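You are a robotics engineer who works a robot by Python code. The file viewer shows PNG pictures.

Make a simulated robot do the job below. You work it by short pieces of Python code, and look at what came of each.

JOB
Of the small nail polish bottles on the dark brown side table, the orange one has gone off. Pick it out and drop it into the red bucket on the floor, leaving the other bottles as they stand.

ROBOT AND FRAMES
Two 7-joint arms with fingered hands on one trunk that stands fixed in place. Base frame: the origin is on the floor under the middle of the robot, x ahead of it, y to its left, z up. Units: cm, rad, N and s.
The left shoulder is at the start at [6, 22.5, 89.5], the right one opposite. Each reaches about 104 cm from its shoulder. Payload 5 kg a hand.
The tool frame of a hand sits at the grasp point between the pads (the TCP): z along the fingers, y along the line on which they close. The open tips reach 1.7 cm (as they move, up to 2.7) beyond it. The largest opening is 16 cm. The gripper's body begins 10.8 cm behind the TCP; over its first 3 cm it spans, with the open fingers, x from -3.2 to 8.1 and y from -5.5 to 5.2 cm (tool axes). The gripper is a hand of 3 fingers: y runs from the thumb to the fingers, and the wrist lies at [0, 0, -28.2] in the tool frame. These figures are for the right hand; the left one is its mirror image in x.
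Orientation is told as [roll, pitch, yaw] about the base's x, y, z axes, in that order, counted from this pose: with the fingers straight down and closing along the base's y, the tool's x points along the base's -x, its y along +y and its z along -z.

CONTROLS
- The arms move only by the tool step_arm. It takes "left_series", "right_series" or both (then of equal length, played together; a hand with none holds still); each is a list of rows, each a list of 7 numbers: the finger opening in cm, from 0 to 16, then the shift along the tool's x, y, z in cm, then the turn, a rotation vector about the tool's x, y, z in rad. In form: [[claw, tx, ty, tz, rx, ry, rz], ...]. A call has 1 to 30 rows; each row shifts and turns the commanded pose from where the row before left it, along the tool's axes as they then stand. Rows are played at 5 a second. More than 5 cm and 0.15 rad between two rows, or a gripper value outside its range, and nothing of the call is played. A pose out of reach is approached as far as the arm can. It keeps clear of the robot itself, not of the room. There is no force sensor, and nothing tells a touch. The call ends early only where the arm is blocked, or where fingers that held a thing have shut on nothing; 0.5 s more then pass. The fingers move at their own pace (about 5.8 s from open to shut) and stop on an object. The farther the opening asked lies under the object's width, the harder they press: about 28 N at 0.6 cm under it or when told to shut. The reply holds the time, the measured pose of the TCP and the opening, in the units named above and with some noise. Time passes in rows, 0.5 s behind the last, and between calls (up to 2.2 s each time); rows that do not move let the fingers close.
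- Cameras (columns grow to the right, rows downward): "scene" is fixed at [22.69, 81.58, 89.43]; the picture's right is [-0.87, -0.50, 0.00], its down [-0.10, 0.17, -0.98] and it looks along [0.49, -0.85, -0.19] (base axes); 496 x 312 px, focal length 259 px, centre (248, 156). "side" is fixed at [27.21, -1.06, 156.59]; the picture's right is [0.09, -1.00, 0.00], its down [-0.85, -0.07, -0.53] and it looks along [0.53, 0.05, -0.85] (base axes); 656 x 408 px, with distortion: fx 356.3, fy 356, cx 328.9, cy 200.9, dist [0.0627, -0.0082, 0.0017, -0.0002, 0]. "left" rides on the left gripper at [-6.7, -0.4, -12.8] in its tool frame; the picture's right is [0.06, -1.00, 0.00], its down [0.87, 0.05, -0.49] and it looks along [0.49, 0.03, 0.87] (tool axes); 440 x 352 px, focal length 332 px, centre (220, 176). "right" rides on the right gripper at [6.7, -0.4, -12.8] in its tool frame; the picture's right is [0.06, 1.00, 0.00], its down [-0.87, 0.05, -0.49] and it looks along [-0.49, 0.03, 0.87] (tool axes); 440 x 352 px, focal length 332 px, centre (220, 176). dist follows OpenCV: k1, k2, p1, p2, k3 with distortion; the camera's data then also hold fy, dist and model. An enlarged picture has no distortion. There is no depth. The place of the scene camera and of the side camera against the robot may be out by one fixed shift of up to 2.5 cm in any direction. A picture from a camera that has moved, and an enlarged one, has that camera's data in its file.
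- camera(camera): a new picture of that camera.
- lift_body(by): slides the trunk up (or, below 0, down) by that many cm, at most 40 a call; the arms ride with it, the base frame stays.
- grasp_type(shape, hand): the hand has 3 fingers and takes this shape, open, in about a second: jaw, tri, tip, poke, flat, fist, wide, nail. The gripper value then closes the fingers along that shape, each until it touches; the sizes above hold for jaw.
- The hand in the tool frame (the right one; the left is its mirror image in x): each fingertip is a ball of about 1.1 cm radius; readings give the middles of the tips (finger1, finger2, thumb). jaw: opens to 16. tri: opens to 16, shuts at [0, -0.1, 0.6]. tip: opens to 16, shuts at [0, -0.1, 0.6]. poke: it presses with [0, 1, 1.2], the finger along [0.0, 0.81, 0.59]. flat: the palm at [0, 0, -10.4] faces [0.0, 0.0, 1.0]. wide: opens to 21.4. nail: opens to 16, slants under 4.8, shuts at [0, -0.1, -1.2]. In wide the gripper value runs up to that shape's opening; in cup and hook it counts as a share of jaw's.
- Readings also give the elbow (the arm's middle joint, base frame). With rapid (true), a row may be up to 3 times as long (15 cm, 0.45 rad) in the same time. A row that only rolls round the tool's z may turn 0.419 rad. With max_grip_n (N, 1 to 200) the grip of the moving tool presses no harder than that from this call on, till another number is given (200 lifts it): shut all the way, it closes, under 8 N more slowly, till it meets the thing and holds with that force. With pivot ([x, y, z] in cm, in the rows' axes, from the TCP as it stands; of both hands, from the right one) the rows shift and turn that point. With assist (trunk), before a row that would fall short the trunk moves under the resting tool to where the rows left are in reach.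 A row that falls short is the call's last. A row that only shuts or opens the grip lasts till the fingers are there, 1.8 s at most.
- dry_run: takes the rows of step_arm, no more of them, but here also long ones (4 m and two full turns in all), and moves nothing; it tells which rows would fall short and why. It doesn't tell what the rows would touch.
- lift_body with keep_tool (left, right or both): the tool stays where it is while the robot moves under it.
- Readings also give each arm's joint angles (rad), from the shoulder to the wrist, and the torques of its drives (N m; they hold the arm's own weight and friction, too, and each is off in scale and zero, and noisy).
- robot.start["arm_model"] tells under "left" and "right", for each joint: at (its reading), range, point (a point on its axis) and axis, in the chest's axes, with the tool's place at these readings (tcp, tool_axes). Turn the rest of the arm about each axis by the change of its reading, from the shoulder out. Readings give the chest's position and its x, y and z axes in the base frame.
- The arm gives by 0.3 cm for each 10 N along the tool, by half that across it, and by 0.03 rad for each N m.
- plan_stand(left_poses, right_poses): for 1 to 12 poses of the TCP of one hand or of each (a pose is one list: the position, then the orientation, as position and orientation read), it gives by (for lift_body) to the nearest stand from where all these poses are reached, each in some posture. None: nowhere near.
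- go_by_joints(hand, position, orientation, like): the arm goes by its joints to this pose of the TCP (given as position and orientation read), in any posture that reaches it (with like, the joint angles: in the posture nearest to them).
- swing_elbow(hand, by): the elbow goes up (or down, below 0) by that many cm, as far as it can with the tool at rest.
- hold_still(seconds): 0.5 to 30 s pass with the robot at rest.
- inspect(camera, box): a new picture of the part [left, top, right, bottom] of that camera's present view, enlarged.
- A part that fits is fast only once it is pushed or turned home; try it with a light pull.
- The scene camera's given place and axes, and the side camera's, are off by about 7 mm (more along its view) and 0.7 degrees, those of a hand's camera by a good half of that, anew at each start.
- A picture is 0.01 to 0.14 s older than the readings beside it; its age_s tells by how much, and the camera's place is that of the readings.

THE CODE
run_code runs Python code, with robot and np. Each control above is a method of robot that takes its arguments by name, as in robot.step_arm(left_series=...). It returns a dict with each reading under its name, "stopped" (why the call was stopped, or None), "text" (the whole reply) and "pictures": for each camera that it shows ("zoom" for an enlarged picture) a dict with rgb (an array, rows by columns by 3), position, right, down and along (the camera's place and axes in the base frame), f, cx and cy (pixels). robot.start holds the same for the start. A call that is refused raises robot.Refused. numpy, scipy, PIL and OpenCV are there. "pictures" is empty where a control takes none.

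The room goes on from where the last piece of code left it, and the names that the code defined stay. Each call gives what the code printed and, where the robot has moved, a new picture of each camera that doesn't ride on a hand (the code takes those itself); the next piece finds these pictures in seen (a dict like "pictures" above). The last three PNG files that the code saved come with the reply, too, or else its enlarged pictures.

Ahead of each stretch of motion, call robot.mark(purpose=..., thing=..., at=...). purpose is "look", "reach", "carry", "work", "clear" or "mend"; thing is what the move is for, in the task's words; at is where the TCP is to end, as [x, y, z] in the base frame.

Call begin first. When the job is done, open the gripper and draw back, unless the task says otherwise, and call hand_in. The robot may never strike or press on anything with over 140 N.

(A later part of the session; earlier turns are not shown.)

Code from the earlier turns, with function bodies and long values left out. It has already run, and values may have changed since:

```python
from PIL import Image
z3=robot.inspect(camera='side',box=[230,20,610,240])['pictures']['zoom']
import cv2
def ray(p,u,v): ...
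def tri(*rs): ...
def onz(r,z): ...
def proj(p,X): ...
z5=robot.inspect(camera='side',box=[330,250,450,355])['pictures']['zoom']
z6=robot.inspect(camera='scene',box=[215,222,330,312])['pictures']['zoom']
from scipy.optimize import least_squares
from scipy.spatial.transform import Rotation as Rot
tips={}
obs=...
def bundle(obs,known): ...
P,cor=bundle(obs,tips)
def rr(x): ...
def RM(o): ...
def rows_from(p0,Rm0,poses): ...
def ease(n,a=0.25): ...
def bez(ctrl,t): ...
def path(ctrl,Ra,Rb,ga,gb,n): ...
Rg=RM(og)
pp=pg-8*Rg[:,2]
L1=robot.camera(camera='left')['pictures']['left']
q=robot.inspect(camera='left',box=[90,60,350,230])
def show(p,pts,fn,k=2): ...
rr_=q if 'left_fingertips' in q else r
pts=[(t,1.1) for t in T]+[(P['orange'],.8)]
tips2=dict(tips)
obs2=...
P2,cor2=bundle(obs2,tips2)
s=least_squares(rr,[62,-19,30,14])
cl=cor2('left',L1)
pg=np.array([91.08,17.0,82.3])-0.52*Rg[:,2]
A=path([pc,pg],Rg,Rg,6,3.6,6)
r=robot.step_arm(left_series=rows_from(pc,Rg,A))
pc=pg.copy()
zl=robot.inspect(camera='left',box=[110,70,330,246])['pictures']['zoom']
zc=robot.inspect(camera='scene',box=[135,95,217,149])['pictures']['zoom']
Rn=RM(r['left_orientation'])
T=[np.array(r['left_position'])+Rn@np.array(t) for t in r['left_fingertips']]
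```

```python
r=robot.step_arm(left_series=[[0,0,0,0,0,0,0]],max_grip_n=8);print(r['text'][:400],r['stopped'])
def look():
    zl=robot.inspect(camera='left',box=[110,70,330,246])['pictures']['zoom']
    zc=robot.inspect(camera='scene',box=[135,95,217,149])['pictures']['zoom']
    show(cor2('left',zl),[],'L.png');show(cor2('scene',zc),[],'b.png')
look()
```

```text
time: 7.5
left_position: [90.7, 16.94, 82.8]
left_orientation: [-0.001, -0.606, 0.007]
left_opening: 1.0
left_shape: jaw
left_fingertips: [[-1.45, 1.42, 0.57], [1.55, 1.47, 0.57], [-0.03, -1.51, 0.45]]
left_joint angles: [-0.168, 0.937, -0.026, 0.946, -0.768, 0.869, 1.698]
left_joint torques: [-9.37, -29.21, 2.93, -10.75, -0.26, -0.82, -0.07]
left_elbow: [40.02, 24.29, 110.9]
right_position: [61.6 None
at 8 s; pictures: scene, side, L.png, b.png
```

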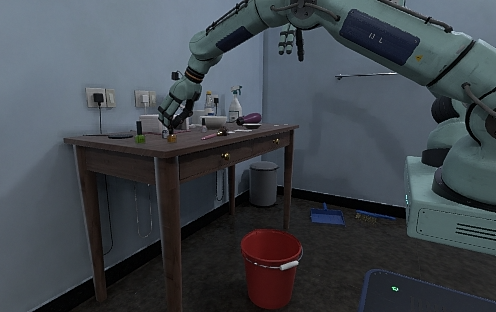

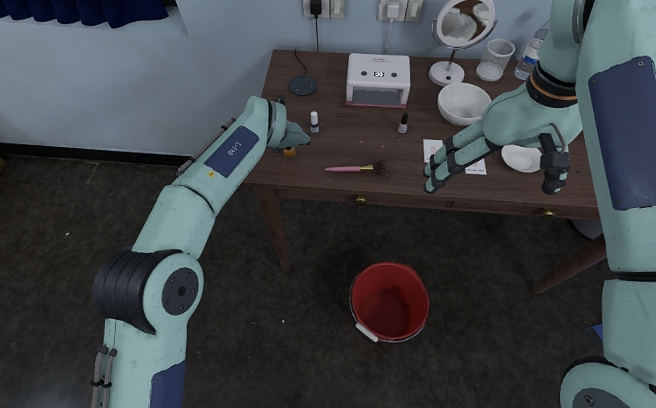

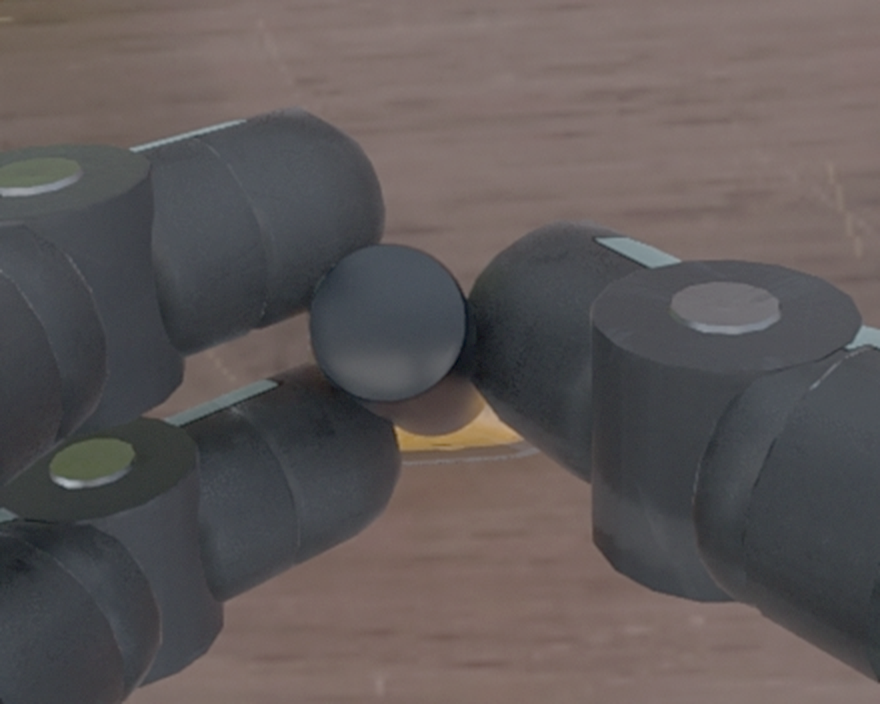

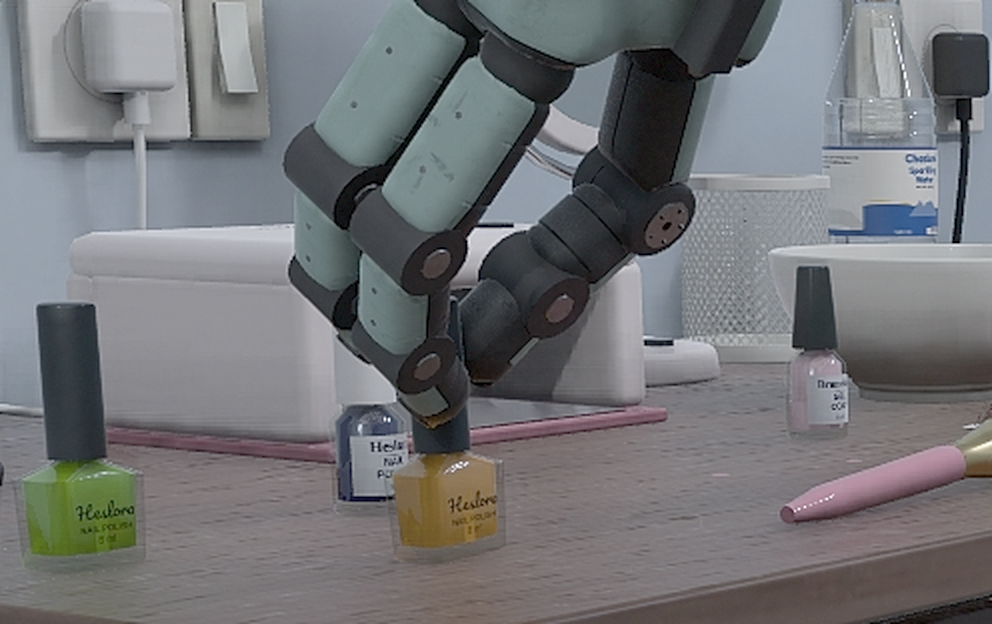

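```python
pl=pg+[-4,-0.5,6.5]
A=path([pg,pg+[0,0,5],pl],Rg,Rg,0,0,6)
robot.mark(purpose='carry',thing='orange nail polish bottle',at=[67.5,-18,22])
r=robot.step_arm(left_series=rows_from(pc,Rg,A));print(r['text'][:400],r['stopped']);pc=pl.copy()
zl=robot.inspect(camera='left',box=[110,70,330,246])['pictures']['zoom']
zc=robot.inspect(camera='scene',box=[130,85,230,150])['pictures']['zoom']
show(cor2('left',zl),[],'L.png');show(cor2('scene',zc),[],'b.png')
for th,z in ((25,22),(30,22),(30,19),(35,19)):
    od=[0,-np.radians(th),-np.radians(30)];pd=np.array([67.5,-18,z])
    B=path([pl,[68,14,97],[64,-2,82],[67,-18,60],pd],Rg,RM(od),0,0,30)
    rows=rows_from(pl,Rg,B)
    print(th,z,np.linalg.norm(np.array(rows)[:,1:4],axis=1).max(),robot.dry_run(left_series=rows)['text'])
print(np.array([b[1] for b in B]).round(1))
```

```text
time: 9.2
left_position: [86.76, 16.62, 89.14]
left_orientation: [-0.001, -0.608, 0.007]
left_opening: 0.82
left_shape: jaw
left_fingertips: [[-1.52, 1.35, 0.53], [1.53, 1.33, 0.61], [-0.01, -1.27, 0.34]]
left_joint angles: [-0.23, 0.782, -0.052, 1.079, -0.775, 0.913, 1.716]
left_joint torques: [-8.4, -26.96, 3.53, -11.07, -0.22, -0.82, -0.08]
left_elbow: [36.46, 25.1, 116.05]
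right_position: [61. None
25 22 3.767701621717063 every row is in reach
left fingertips at the last pose, as now bent (base frame): [[69.5, -17.6, 22.3], [67.1, -16.3, 21.0], [66.9, -19.2, 21.8]]
30 22 3.7677016217170642 every row is in reach
left fingertips at the last pose, as now bent (base frame): [[69.4, -17.7, 22.4], [67.2, -16.4, 20.8], [67.0, -19.3, 21.8]]
30 19 3.8834802017127714 left hand would fall short: row 28, 29 (row 28: joint 2 at its end (1 is at the shoulder); short by 0.7 cm and 0.0 rad; the last pose is in reach with the trunk moved by -10.0 cm; with assist the robot looks for a place from which the rows are in reach)
left fingertips at the last pose, as now bent (base frame): [[69.4, -17.7, 19.4], [67.2, -16.4, 17.9], [67.0, -19.2, 18.8]]
35 19 3.8834802017127705 left hand would fall short: row 29, 30 (row 29: joint 2 at its end (1 is at the shoulder); short by 1.1 cm and 0.0 rad; the last pose is in reach with the trunk moved by -10.0 cm; with assist the robot looks for a place from which the rows are in reach)
left fingertips at the last pose, as now bent (base frame): [[69.4, -17.6, 19.6], [67.3, -16.4, 17.8], [67.0, -19.2, 18.8]]
[[ 86.4  16.4  89.4]
 [ 85.3  16.3  89.8]
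 [ 83.5  15.9  90.4]
 [ 81.1  15.1  90.9]
 [ 78.2  13.8  91.1]
 [ 75.3  11.9  90.5]
 [ 72.8   9.5  89.1]
 [ 70.8   6.9  87. ]
 [ 69.4   4.3  84.5]
 [ 68.4   1.8  81.7]
 [ 67.7  -0.5  78.6]
 [ 67.2  -2.7  75.5]
 [ 66.9  -4.8  72.2]
 [ 66.7  -6.6  68.8]
 [ 66.6  -8.4  65.3]
 [ 66.6 -10.   61.8]
 [ 66.6 -11.4  58.2]
 [ 66.6 -12.7  54.5]
 [ 66.7 -13.8  50.8]
 [ 66.8 -14.8  47. ]
 [ 66.9 -15.7  43.2]
 [ 67.  -16.4  39.4]
 [ 67.2 -16.9  35.6]
 [ 67.3 -17.4  31.8]
 [ 67.3 -17.7  28.3]
 [ 67.4 -17.9  25.1]
 [ 67.4 -18.   22.5]
 [ 67.5 -18.   20.6]
 [ 67.5 -18.   19.4]
 [ 67.5 -18.   19. ]]
at 9 s; pictures: scene, side, L.png, b.png
```

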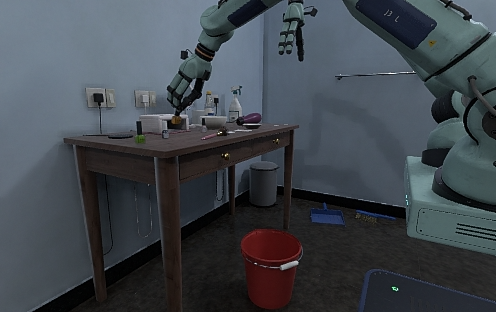

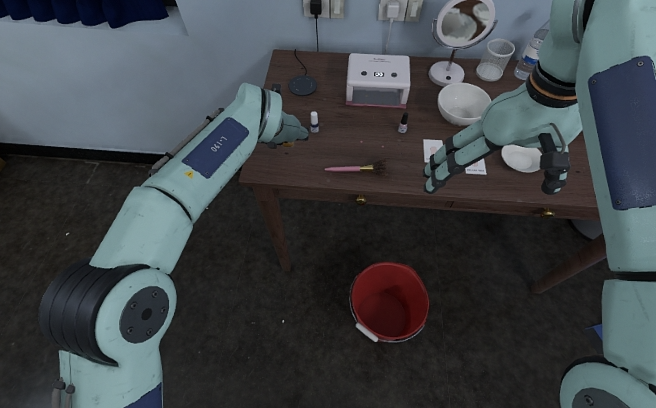

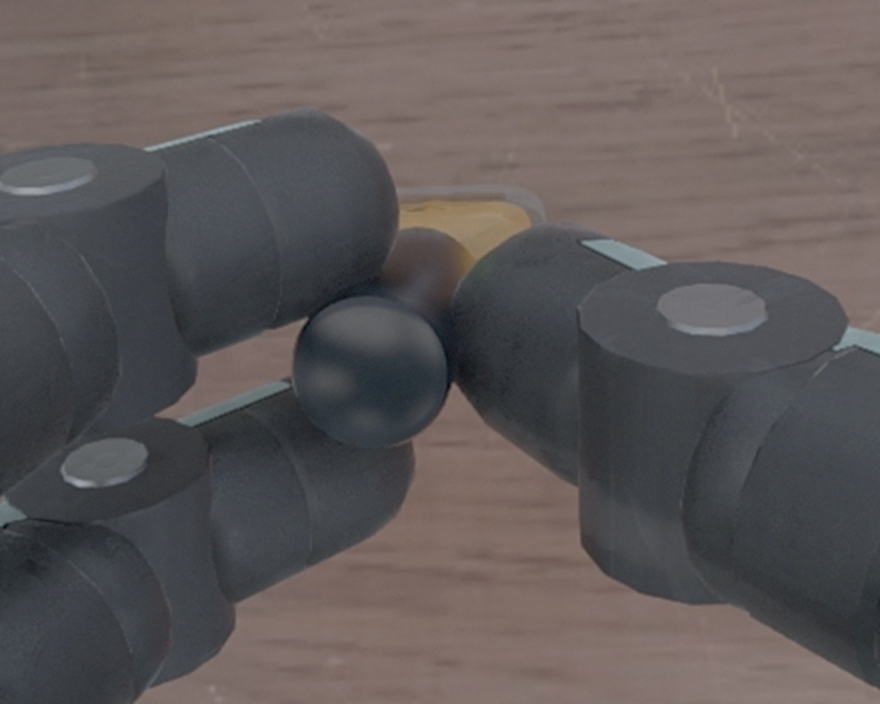

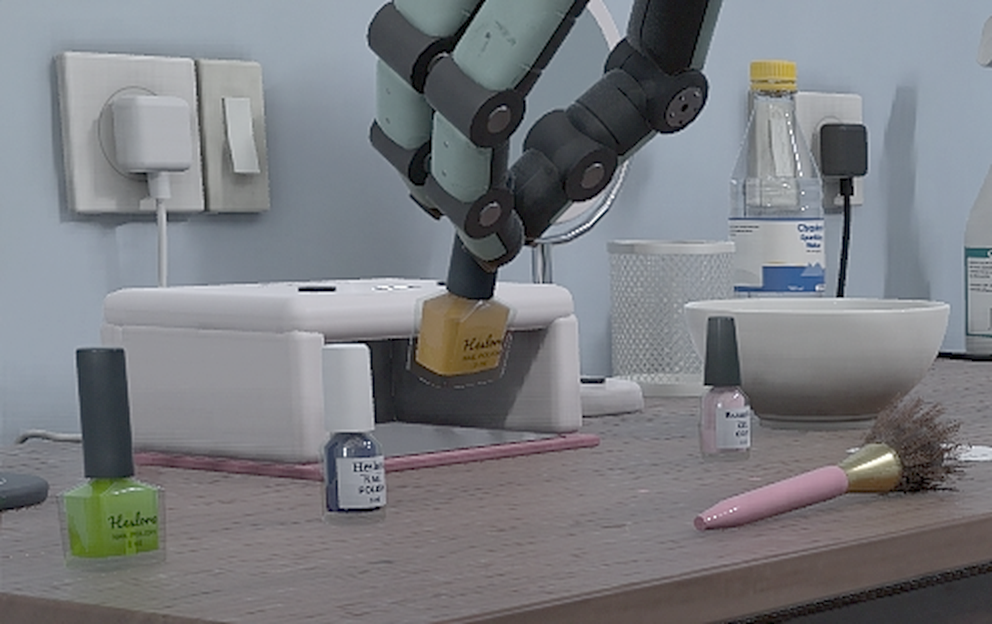

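```python
od=[0,-np.radians(25),-np.radians(30)];Rd=RM(od);pd=np.array([67.3,-17.8,23])
B=path([pl,[68,14,94],[64,-2,82],[67,-18,60],pd],Rg,Rd,0,0,30)
rows=rows_from(pc,Rg,B)
d=robot.dry_run(left_series=rows)['text'];print(d)
if d.startswith('every row'):
    robot.mark(purpose='carry',thing='orange nail polish bottle to the red bucket',at=list(map(float,pd)))
    r=robot.step_arm(left_series=rows);print(r['text'],r['stopped']);pc=pd.copy()
    L2=robot.camera(camera='left')['pictures']['left']
    zc=robot.inspect(camera='scene',box=[190,180,360,312])['pictures']['zoom']
    show(L2,[],'L.png');show(zc,[],'b.png')
```

```text
every row is in reach
left fingertips at the last pose, as now bent (base frame): [[69.3, -17.4, 23.3], [66.9, -16.1, 21.9], [66.7, -19.0, 22.7]]
time: 15.7
left_position: [67.27, -17.8, 23.03]
left_orientation: [0.002, -0.435, -0.524]
left_opening: 0.82
left_shape: jaw
left_fingertips: [[-1.52, 1.35, 0.53], [1.53, 1.33, 0.61], [-0.01, -1.27, 0.34]]
left_joint angles: [-0.386, 2.004, -0.098, 0.675, -0.887, 0.278, 2.128]
left_joint torques: [-7.35, -28.84, 2.02, -7.44, -0.2, -0.44, -0.07]
left_elbow: [38.21, 3.55, 74.79]
right_position: [61.62, -22.21, 109.75]
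right_orientation: [0.0, 0.0, 0.0]
right_opening: 15.98
right_shape: jaw
right_fingertips: [[1.51, 8.94, 0.68], [-1.46, 8.96, 0.7], [0.05, -9.23, 0.48]]
right_joint angles: [-0.349, 0.585, -0.14, 0.698, -1.271, 2.506, -2.421]
right_joint torques: [-10.57, -22.67, 1.04, -8.68, -0.15, 0.28, 0.17]
right_elbow: [29.88, -25.56, 122.09]
left joints allow a turn about the tool's z of: [5.236, -1.92]
trunk travel left (down, up): [-28.3, 30.7]
chest position: [0.04, -0.07, 89.62]
chest axes: [[1.0, 0.0, -0.0002], [0.0, 1.0, 0.0001], [0.0002, -0.0001, 1.0]] None
at 16 s; pictures: scene, side, L.png, b.png
```

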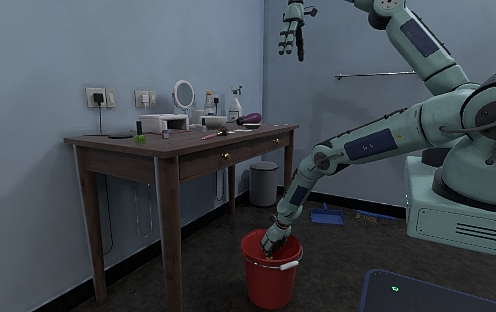

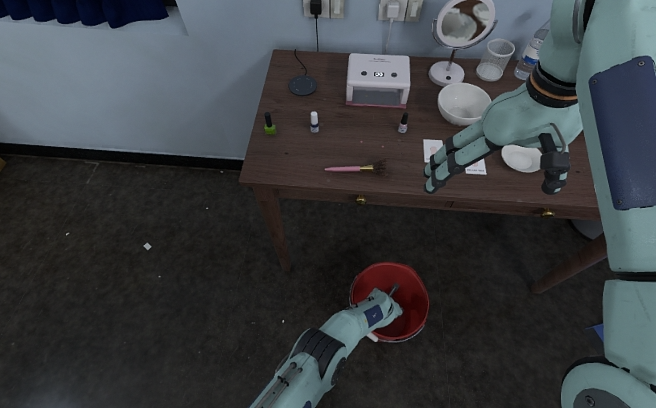

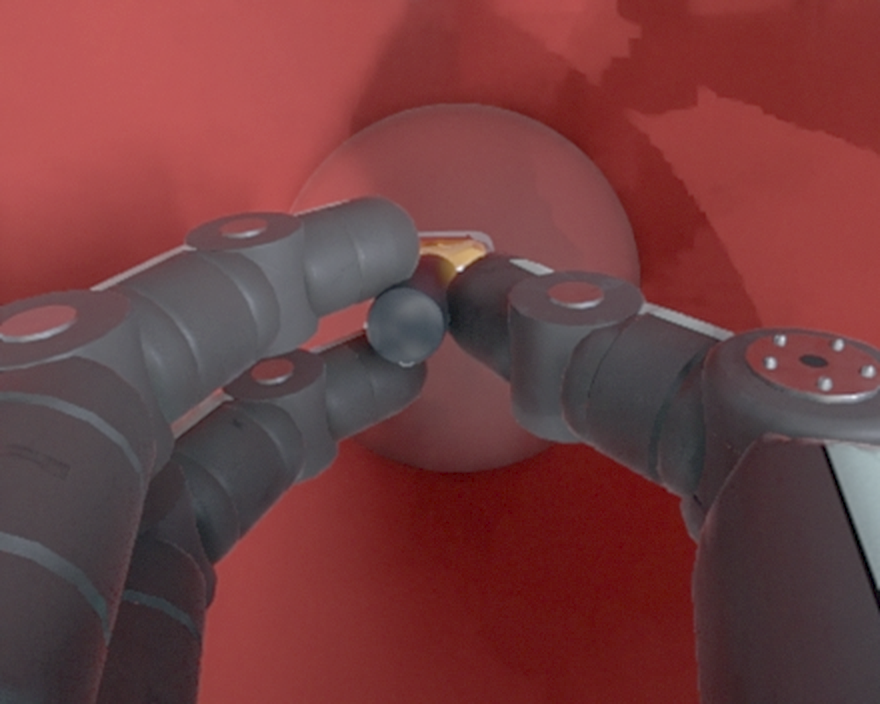

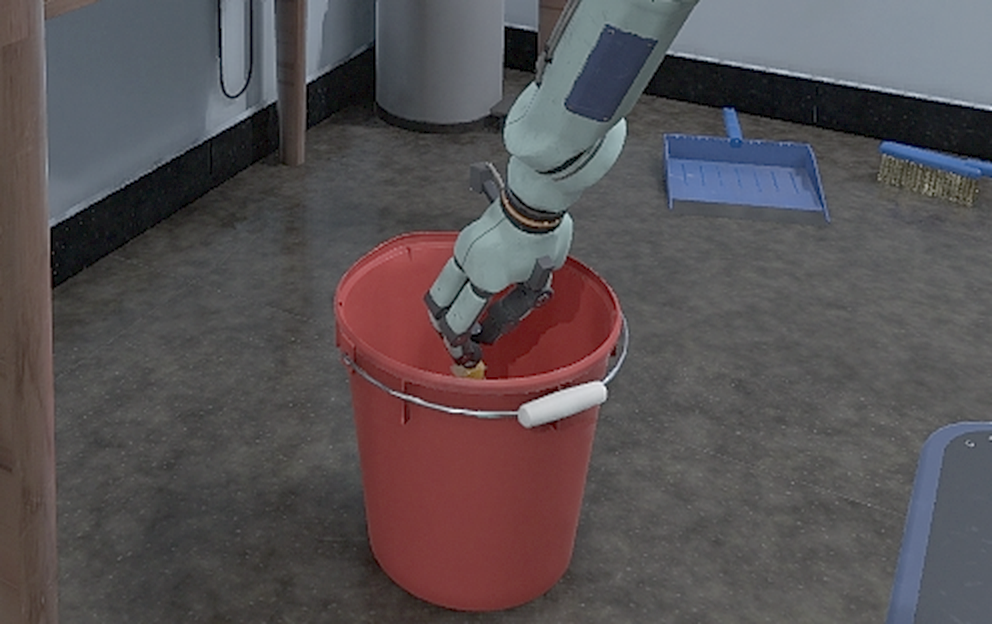

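```python
pe=np.array([59,-9,54.])
C=path([pd,pd+[-2,1,16],pe],Rd,Rd,4.5,11,12)
rows=[[4.5,0,0,0,0,0,0]]+rows_from(pc,Rd,C)
d=robot.dry_run(left_series=rows)['text'];print(d)
if d.startswith('every row'):
    robot.mark(purpose='clear',thing='orange nail polish bottle in the red bucket',at=list(map(float,pe)))
    r=robot.step_arm(left_series=rows);print(r['text'][:400],r['stopped'])
    L3=robot.camera(camera='left')['pictures']['left']
    za=robot.inspect(camera='side',box=[230,20,610,240])['pictures']['zoom']
    zb=robot.inspect(camera='scene',box=[215,222,330,312])['pictures']['zoom']
    show(L3,[],'L.png');Image.fromarray(np.vstack([z3['rgb'],za['rgb']])).save('a.png');Image.fromarray(np.hstack([z6['rgb'],zb['rgb']])).save('b.png')
```

```text
every row is in reach
left fingertips at the last pose, as now bent (base frame): [[61.0, -8.6, 54.3], [58.7, -7.3, 52.9], [58.5, -10.2, 53.7]]
time: 20.8
left_position: [58.93, -8.98, 53.98]
left_orientation: [0.002, -0.435, -0.524]
left_opening: 11.24
left_shape: jaw
left_fingertips: [[-1.5, 7.1, 0.67], [1.5, 7.11, 0.58], [-0.05, -6.66, 0.57]]
left_joint angles: [-0.812, 1.143, -0.45, 1.89, -0.747, -0.14, 2.468]
left_joint torques: [-5.8, -25.35, -1.01, -5.46, -0.03, -0.31, -0.09]
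left_elbow: [33.5, 2.43, 111.39]
right_position: [61.63, None
at 22 s; pictures: scene, side, L.png, a.png, b.png
```

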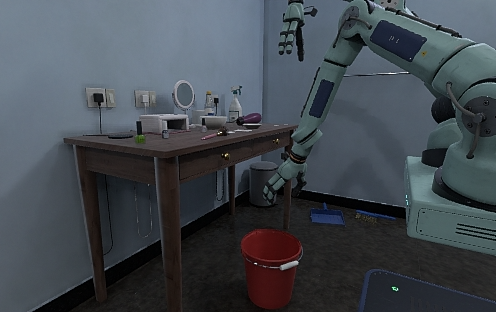

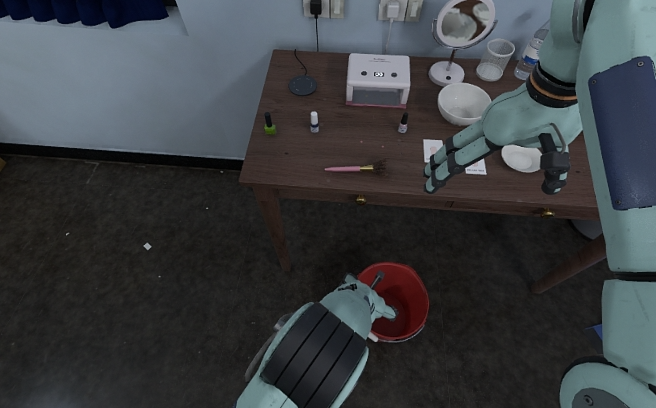

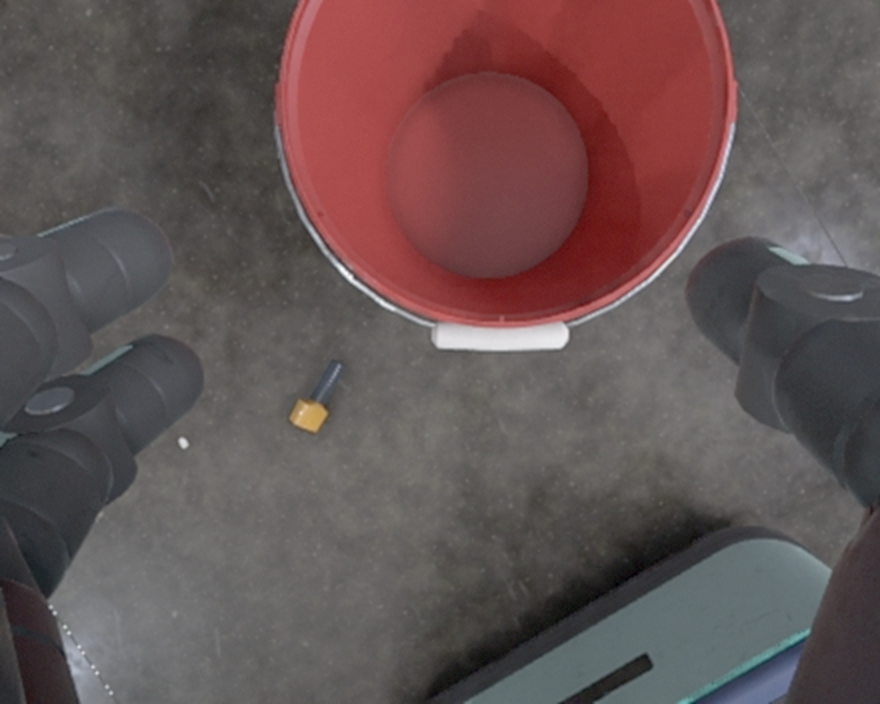

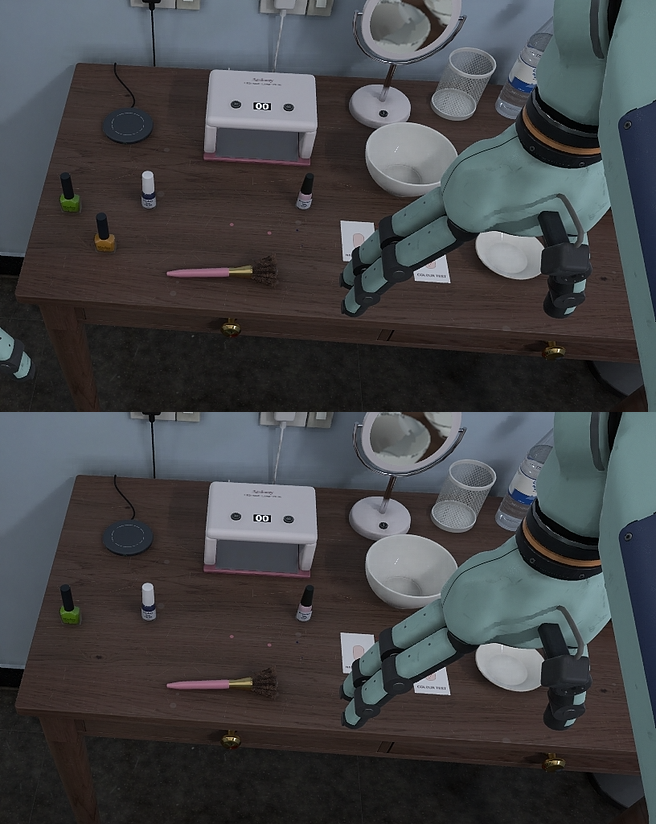

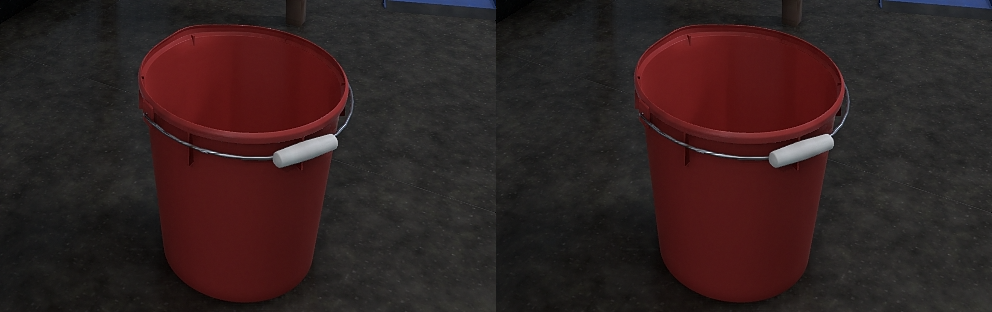

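```python
L4=robot.camera(camera='left')['pictures']['left']
zl=robot.inspect(camera='left',box=[115,163,205,235])['pictures']['zoom']
show(L4,[],'L.png');show(zl,[],'a.png')
R4=robot.camera(camera='right')['pictures']['right'];show(R4,[],'b.png')
cl=cor2('left',L4)
print(onz(ray(cl,308/2,415/2),1.1),onz(ray(cl,337/2,363/2),1.0))
print(r['text'])
```

```text
[57.84 10.04  1.1 ] [60.68  4.54  1.  ]
time: 20.8
left_position: [58.93, -8.98, 53.98]
left_orientation: [0.002, -0.435, -0.524]
left_opening: 11.24
left_shape: jaw
left_fingertips: [[-1.5, 7.1, 0.67], [1.5, 7.11, 0.58], [-0.05, -6.66, 0.57]]
left_joint angles: [-0.812, 1.143, -0.45, 1.89, -0.747, -0.14, 2.468]
left_joint torques: [-5.8, -25.35, -1.01, -5.46, -0.03, -0.31, -0.09]
left_elbow: [33.5, 2.43, 111.39]
right_position: [61.63, -22.21, 109.75]
right_orientation: [0.0, 0.0, 0.0]
right_opening: 15.98
right_shape: jaw
right_fingertips: [[1.51, 8.94, 0.68], [-1.46, 8.96, 0.7], [0.05, -9.23, 0.48]]
right_joint angles: [-0.349, 0.586, -0.141, 0.693, -1.274, 2.512, -2.426]
right_joint torques: [-10.66, -23.14, 1.25, -8.48, -0.1, 0.2, 0.21]
right_elbow: [30.33, -25.42, 121.83]
left joints allow a turn about the tool's z of: [4.189, -2.793]
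trunk travel left (down, up): [-28.3, 30.7]
chest position: [0.05, -0.07, 89.56]
chest axes: [[1.0, 0.0, -0.0002], [0.0, 1.0, 0.0001], [0.0002, -0.0001, 1.0]]
at 22 s; pictures: L.png, a.png, b.png
```

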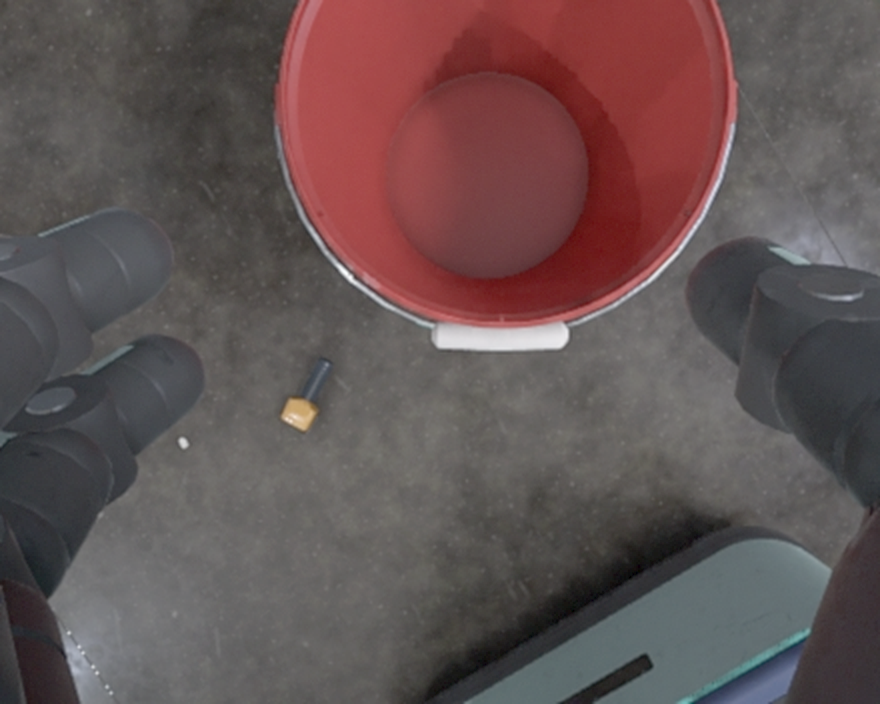

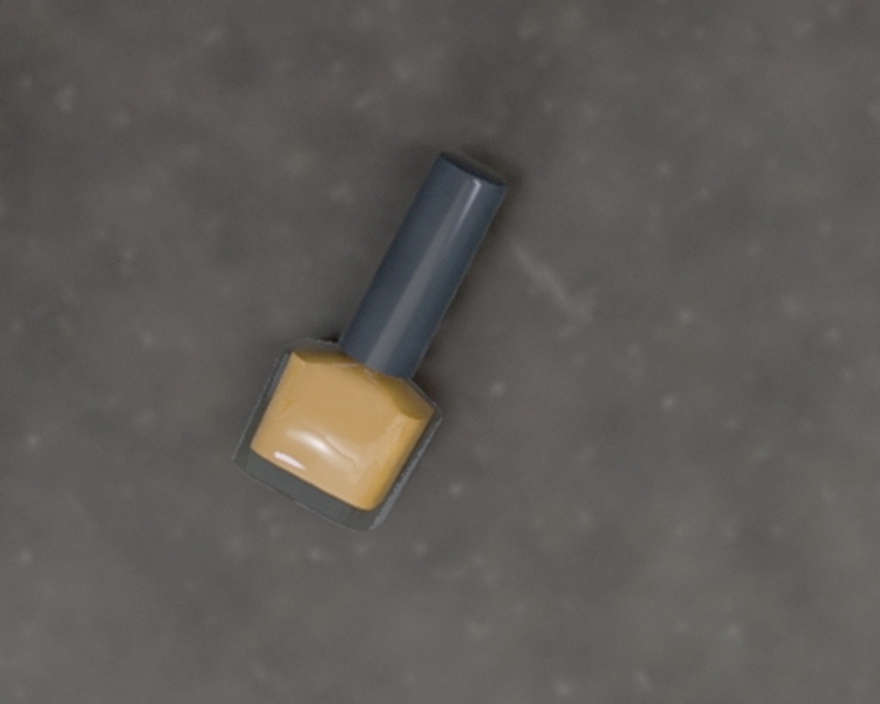

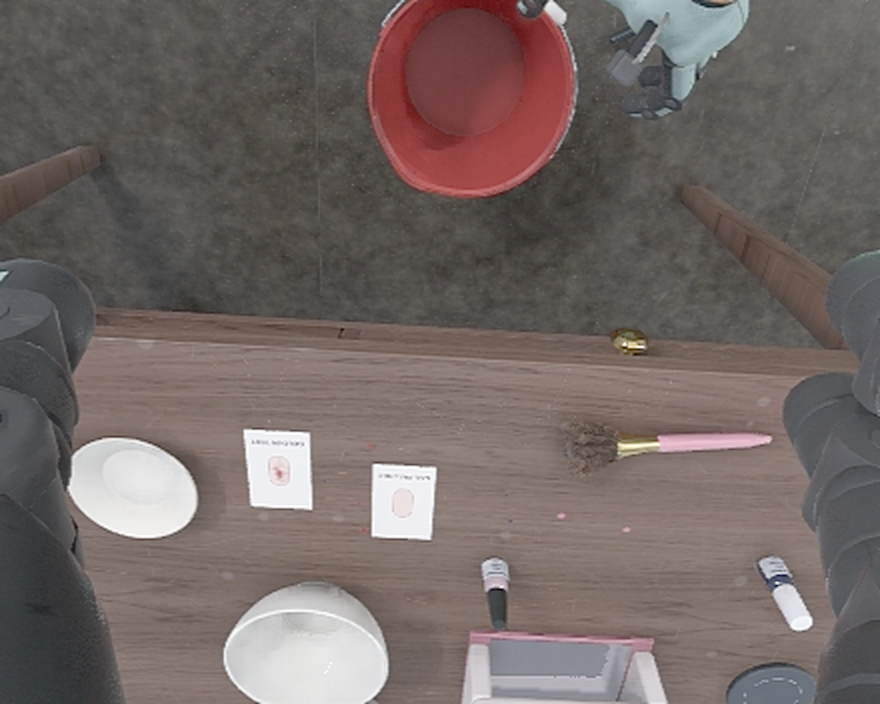

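```python
cz=cor2('left',zl)
bc=onz(ray(cz,338/2,437/2),1.2);ce=onz(ray(cz,474/2,168/2),1.0);cb=onz(ray(cz,377/2,358/2),1.1);bb=onz(ray(cz,304/2,497/2),1.1)
print(bc,ce,cb,bb,np.linalg.norm(ce-bb));ax=(ce-bb)[:2];yaw=np.arctan2(ax[1],ax[0]);print(np.degrees(yaw))
of=[0,0,float(yaw)];pf=[float(bc[0]),float(bc[1]),1.9]
print(robot.plan_stand(left_poses=[pf+of])['text'])
print(robot.plan_stand(left_poses=[pf+of,[68,-18.4,12,0,-0.15,-0.8],[68,-18.4,36,0,-0.15,-0.8]])['text'])
# arm model
am=robot.start['arm_model']['left']
def fk(q,ch=89.5):
    Rr=np.eye(3);t=np.zeros(3);pts=[]
    for i in range(7):
        a=np.array(am['axis'][i]);p=np.array(am['point'][i]);pts.append(Rr@p+t+[0,0,ch])
        Ri=Rot.from_rotvec(a*(q[i]-am['at'][i])).as_matrix()
        t=Rr@(p-Ri@p)+t;Rr=Rr@Ri
    return Rr@np.array(am['tcp'])+t+[0,0,ch],Rr@np.array(am['tool_axes']).T,pts
def ik(p,Rm,q0,ch):
    def f(q):
        x,Q,_=fk(q,ch);return np.r_[x-p,30*Rot.from_matrix(Q.T@Rm).as_rotvec(),0.2*(q-q0)]
    lo,hi=np.array(am['range']).T
    s=least_squares(f,q0,bounds=(lo,hi));return s.x.round(2),np.abs(s.fun[:6]).max().round(2),fk(s.x,ch)[2][3].round(1)
q0=np.array(r['left_joint angles']);print(fk(q0)[0])
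for dz in (-15,-20,-23):
    print(dz,ik(np.array(pf),RM(of),q0,89.5+dz),ik(np.array([68,-18.4,12]),RM([0,-.2,-.7]),q0,89.5+dz))
```

```text
[58.3  10.81  1.2 ] [61.47  5.26  1.  ] [59.25  9.2   1.1 ] [57.63 12.16  1.1 ] 7.897189373441666
-60.903111200472004
by: -20.0
by: None
[58.97461419 -8.89915222 54.01306664]
-15 (array([ 0.03,  1.81, -0.08,  1.03, -0.88,  0.46,  1.1 ]), np.float64(0.01), array([44.1, 19.4, 61.5])) (array([-0.38,  2.06, -0.01,  0.31, -0.6 ,  0.84,  1.29]), np.float64(0.61), array([37.2,  3.2, 57.8]))
-20 (array([-0.01,  1.67, -0.09,  1.21, -0.91,  0.43,  1.19]), np.float64(0.01), array([45.6, 19.7, 62.1])) (array([-0.41,  1.9 , -0.02,  0.53, -0.6 ,  0.81,  1.35]), np.float64(0.02), array([39.7,  3.1, 58.9]))
-23 (array([-0.03,  1.6 , -0.09,  1.3 , -0.92,  0.42,  1.22]), np.float64(0.01), array([46. , 19.8, 62.2])) (array([-0.42,  1.79, -0.  ,  0.68, -0.63,  0.77,  1.41]), np.float64(0.01), array([41. ,  3.4, 60. ]))
at 22 s; pictures: scene, side
```

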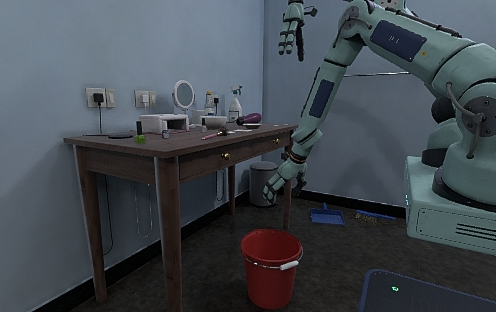

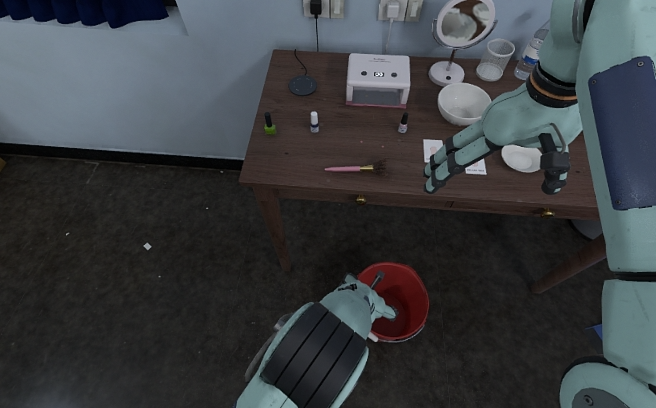

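```python
robot.mark(purpose='mend',thing='orange nail polish bottle fallen on the floor',at=pf)
r=robot.lift_body(by=-20);print(r['text'],r['stopped'])
pc=np.array(r['left_position']);Rf=RM(of)
ph=np.array([pf[0],pf[1],9.0])
A=path([pc,[58.3,11,35],[pf[0],pf[1],26],ph],Rd,Rf,11,6,15)
rows=rows_from(pc,Rd,A)
d=robot.dry_run(left_series=rows+[[6,0,0,7.3,0,0,0]])['text'];print(d)
if d.startswith('every row') and not r['stopped']:
    r=robot.step_arm(left_series=rows);print(r['text'][:400],r['stopped'])
    L5=robot.camera(camera='left')['pictures']['left']
    zl=robot.inspect(camera='left',box=[90,20,350,228])['pictures']['zoom']
    show(L5,[],'L.png');show(zl,[],'a.png')
```

```text
time: 24.4
left_position: [58.96, -9.02, 34.14]
left_orientation: [0.003, -0.434, -0.521]
left_opening: 11.24
left_shape: jaw
left_fingertips: [[-1.45, 6.53, 0.62], [1.49, 6.64, 0.54], [0.02, -6.72, 0.49]]
left_joint angles: [-0.822, 1.141, -0.459, 1.89, -0.796, -0.143, 2.524]
left_joint torques: [-5.77, -25.19, -1.2, -5.5, 0.0, -0.28, -0.03]
left_elbow: [33.47, 2.13, 91.45]
right_position: [61.52, -22.27, 89.79]
right_orientation: [0.0, -0.002, 0.0]
right_opening: 15.98
right_shape: jaw
right_fingertips: [[1.51, 8.94, 0.68], [-1.46, 8.96, 0.7], [0.05, -9.23, 0.48]]
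right_joint angles: [-0.353, 0.586, -0.143, 0.688, -1.281, 2.522, -2.435]
right_joint torques: [-11.19, -22.64, 0.9, -8.93, -0.06, 0.36, 0.17]
right_elbow: [30.17, -25.48, 101.76]
trunk travel left (down, up): [-8.3, 50.7]
chest position: [-0.08, 0.01, 69.35]
chest axes: [[1.0, 0.0, -0.0002], [0.0, 1.0, 0.0001], [0.0002, -0.0001, 1.0]] None
every row is in reach
left fingertips at the last pose, as now bent (base frame): [[64.8, 12.8, 1.0], [63.3, 15.4, 1.0], [52.4, 7.7, 1.1]]
time: 27.8
left_position: [58.5, 10.87, 8.79]
left_orientation: [0.001, -0.004, -1.064]
left_opening: 6.11
left_shape: jaw
left_fingertips: [[-1.53, 4.06, 0.63], [1.52, 4.07, 0.66], [-0.02, -4.13, 0.51]]
left_joint angles: [0.045, 1.501, 0.056, 1.405, -1.234, 0.529, 1.384]
left_joint torques: [-7.84, -27.07, 4.36, -3.43, -0.1, -0.05, -0.06]
left_elbow: [46.3, 23.76, 67.63]
right_position: [61.55,  None
at 28 s; pictures: scene, side, L.png, a.png
```

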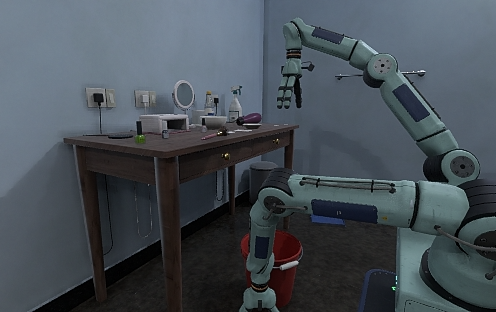

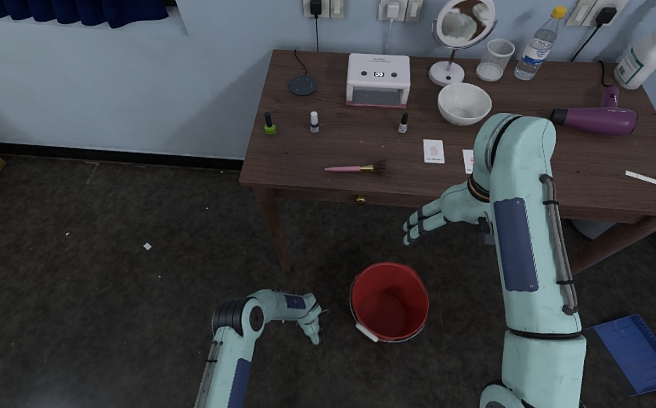

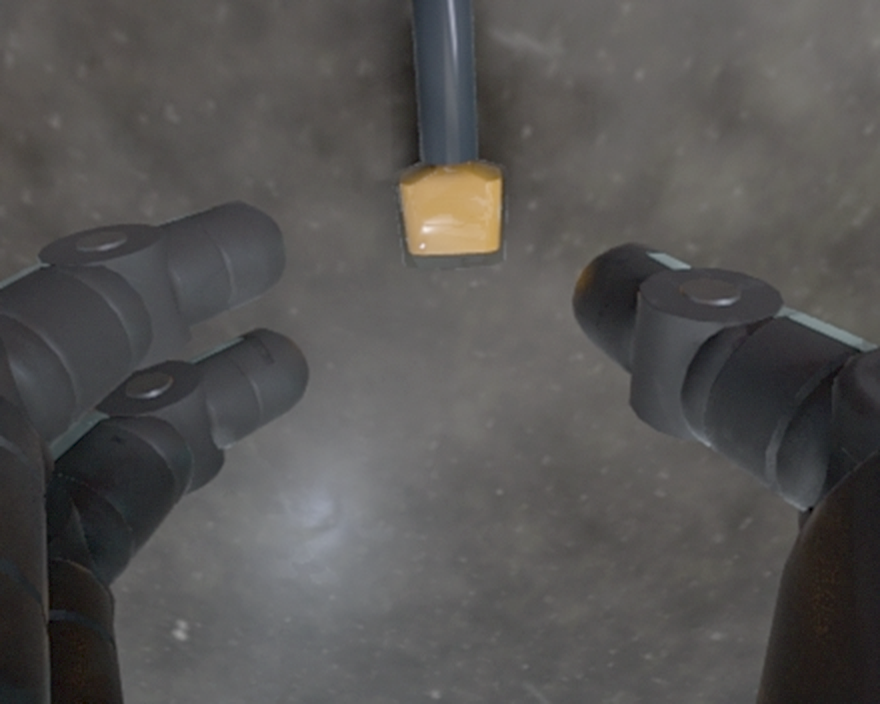

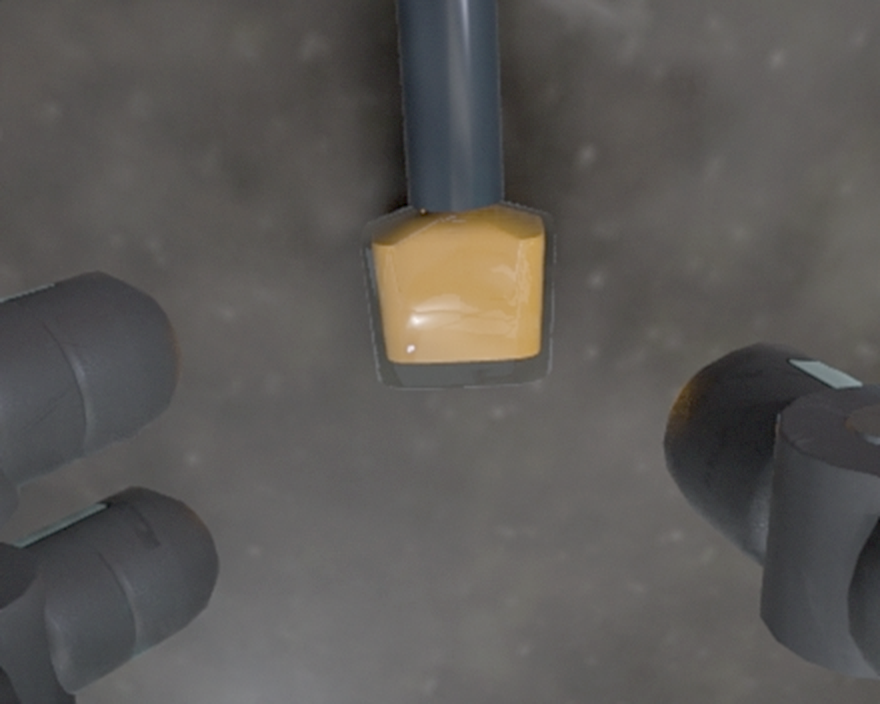

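```python
cz2=cor2('left',zl)
cs=np.array([onz(ray(cz2,u/2,v/2),1.7) for u,v in ((364,228),(555,220),(380,380),(550,375))]);print(cs,cs.mean(0))
pn=np.array(r['left_position']);Rn=RM(r['left_orientation'])
print(((cs-pn)@Rn).round(2))
print('tri',tri(ray(cz,338/2,437/2),ray(cz2,462/2,298/2)))
print('white chip', onz(ray(cor2('left',L4),183/2,442/2),0))
print('scratch',tri(ray(cz,550/2,285/2),ray(cor2('left',L5),525/2,42/2)))
```

```text
[[60.3  10.07  1.7 ]
 [57.33  8.5   1.7 ]
 [58.88 12.56  1.7 ]
 [56.04 11.08  1.7 ]] [58.1375 10.5525  1.7   ]
[[-1.54  1.18  7.1 ]
 [-1.48 -2.18  7.09]
 [ 1.32  1.15  7.09]
 [ 1.41 -2.06  7.08]]
tri (array([58.34, 10.24,  2.81]), [0.08, 0.08])
white chip [62.63 23.15  0.  ]
scratch (array([58.52,  5.25,  1.24]), [0.03, 0.03])
at 28 s; pictures: none, as the robot has not moved
```

```python
tc=np.array(zl['position'])-Rn@np.array([-6.7,-0.4,-12.8]);print(tc,pn)
pn2=(tc+pn)/2
tg=np.array([58.15,10.55,2.05])
A=path([pn2,[tg[0],tg[1],6],tg],Rf,Rf,6,4.8,7)
robot.mark(purpose='mend',thing='orange nail polish bottle fallen on the floor',at=list(map(float,tg)))
r=robot.step_arm(left_series=rows_from(pn2,Rf,A));print(r['text'][:400],r['stopped'])
zl=robot.inspect(camera='left',box=[90,40,350,248])['pictures']['zoom'];show(zl,[],'a.png')
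```

```text
[58.46375138 10.73339128  8.73370887] [58.5  10.87  8.79]
time: 29.7
left_position: [57.9, 10.72, 2.34]
left_orientation: [0.001, -0.006, -1.064]
left_opening: 4.94
left_shape: jaw
left_fingertips: [[-1.45, 3.5, 0.62], [1.46, 3.5, 0.71], [0.01, -3.53, 0.49]]
left_joint angles: [0.073, 1.658, 0.04, 1.241, -1.22, 0.508, 1.346]
left_joint torques: [-8.53, -25.39, 4.23, -3.64, 0.01, 0.12, -0.07]
left_elbow: [45.71, 22.75, 61.51]
right_position: [61.54, -22.3 None
at 30 s; pictures: scene, side, a.png
```

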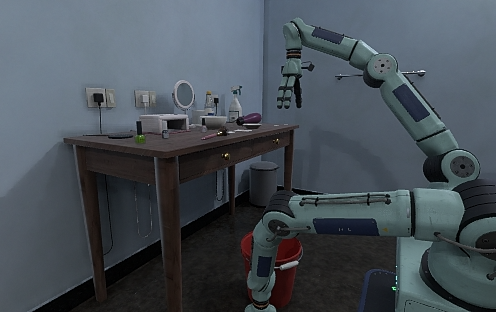

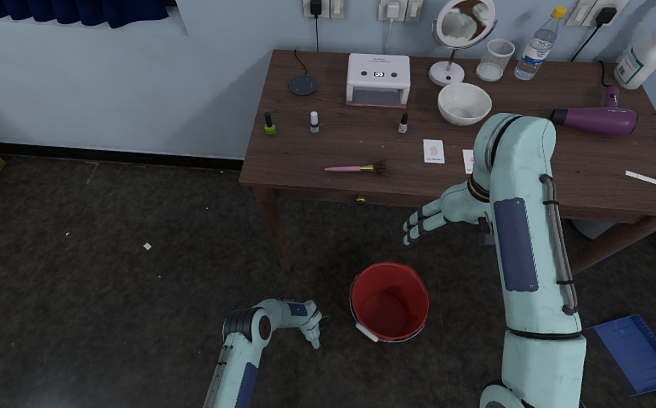

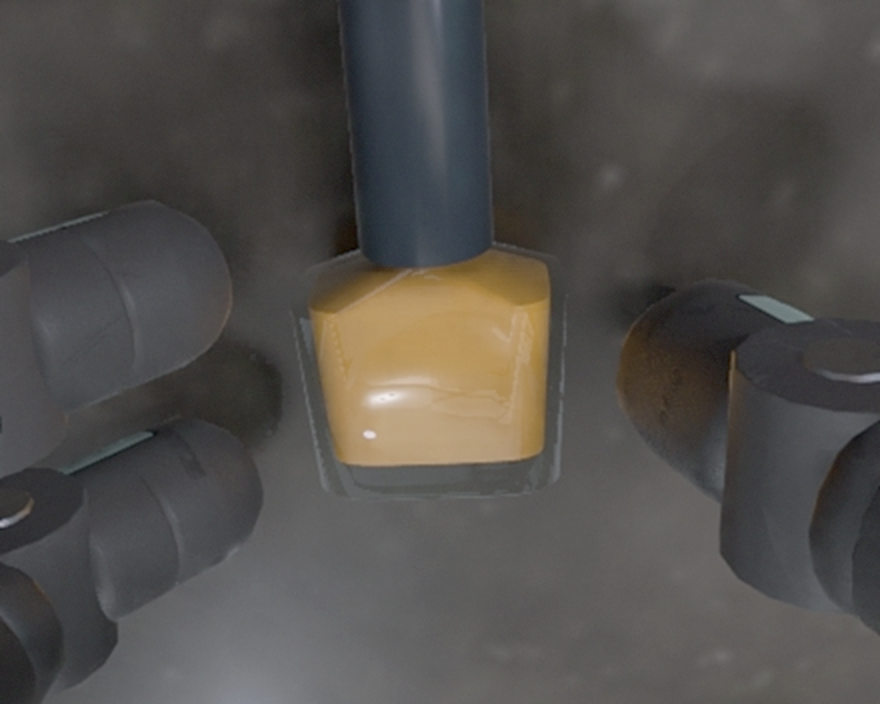

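```python
zl2=robot.inspect(camera='left',box=[90,40,350,248])['pictures']['zoom'];show(zl2,[],'a.png')
Rn=RM(r['left_orientation'])
for z in (zl,zl2):print(np.array(z['position'])-Rn@np.array([-6.7,-0.4,-12.8]))
tc=np.array(zl['position'])-Rn@np.array([-6.7,-0.4,-12.8])
cz3=cor2('left',zl)
for a,b in (((388,358),(337,460)),((540,353),(544,453)),((373,245),(310,308)),((545,236),(550,297)),((457,210),(427,268)),((465,388),(442,497))):
    X,e=tri(ray(cz2,a[0]/2,a[1]/2),ray(cz3,b[0]/2,b[1]/2));print(X,e,((X-tc)@Rn).round(2))
```

```text
[58.02620905 10.69095151  2.20043703]
[58.02620905 10.69095151  2.20043703]
[59.01 11.73  2.71] [0.03, 0.03] [ 0.43  1.36 -0.51]
[56.68 10.48  2.75] [0.02, 0.02] [ 0.47 -1.28 -0.55]
[60.07 10.05  2.54] [0.01, 0.01] [-1.55  1.48 -0.33]
[57.58  8.64  2.72] [0.03, 0.03] [-1.58 -1.39 -0.51]
[59.15  8.73  3.4 ] [0.01, 0.01] [-2.27  0.03 -1.19]
[57.55 11.67  2.66] [0.0, 0.0] [ 1.08  0.06 -0.47]
at 30 s; pictures: a.png
```

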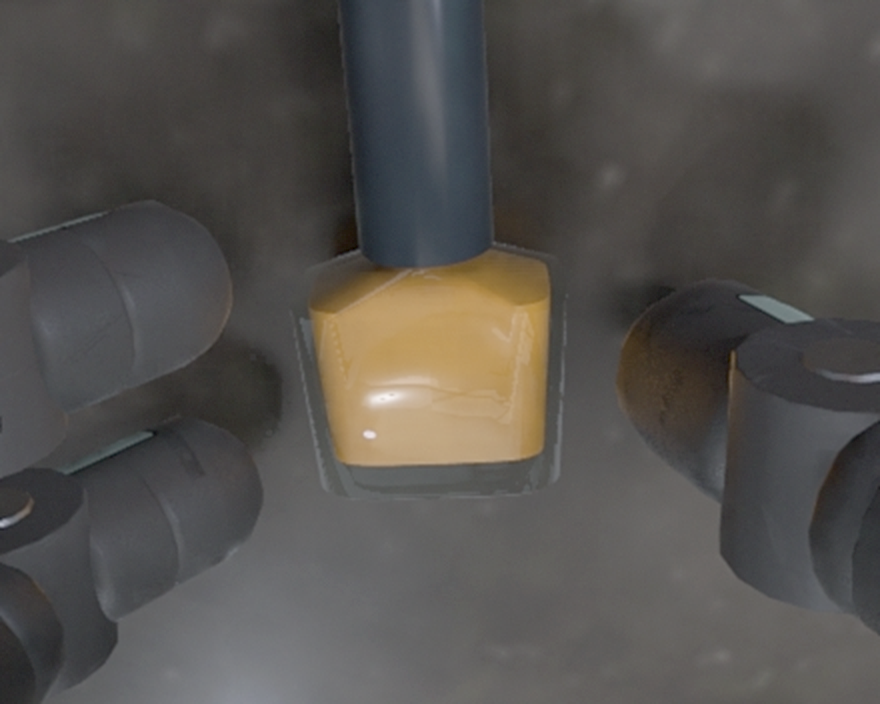

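```python
r=robot.step_arm(left_series=[[0,-0.2,0,0,0,0,0],[0,0,0,0,0,0,0]],max_grip_n=8);print(r['text'][:400],r['stopped'])
zl=robot.inspect(camera='left',box=[90,40,350,248])['pictures']['zoom'];show(zl,[],'a.png')
if 2.3<r['left_opening']<3.7:
    robot.mark(purpose='mend',thing='orange nail polish bottle, lifted from the floor',at=[58.1,10.6,8])
    r=robot.step_arm(left_series=[[0,0,0,-d,0,0,0] for d in (0.5,0.8,1.2,1.5,1.2,0.6)]);print(r['text'][:400],r['stopped'])
    zl=robot.inspect(camera='left',box=[90,40,350,248])['pictures']['zoom'];show(zl,[],'b.png')
```

```text
time: 30.6
left_position: [58.1, 10.46, 2.34]
left_orientation: [0.001, -0.006, -1.064]
left_opening: 3.07
left_shape: jaw
left_fingertips: [[-1.51, 2.6, 0.57], [1.47, 2.71, 0.63], [0.01, -2.76, 0.5]]
left_joint angles: [0.072, 1.663, 0.044, 1.23, -1.218, 0.515, 1.339]
left_joint torques: [-8.32, -26.87, 4.2, -3.14, -0.05, -0.01, -0.01]
left_elbow: [45.38, 22.39, 61.47]
right_position: [61.55, -22 None
time: 32.3
left_position: [58.07, 10.49, 8.0]
left_orientation: [-0.001, -0.005, -1.062]
left_opening: 2.84
left_shape: jaw
left_fingertips: [[-1.58, 2.32, 0.55], [1.55, 2.65, 0.63], [0.04, -2.43, 0.39]]
left_joint angles: [0.035, 1.52, 0.044, 1.398, -1.234, 0.511, 1.405]
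left_joint torques: [-8.65, -27.34, 4.31, -3.01, -0.08, -0.04, 0.02]
left_elbow: [46.58, 22.67, 67.42]
right_position: [61.55,  None
at 32 s; pictures: scene, side, a.png, b.png
```

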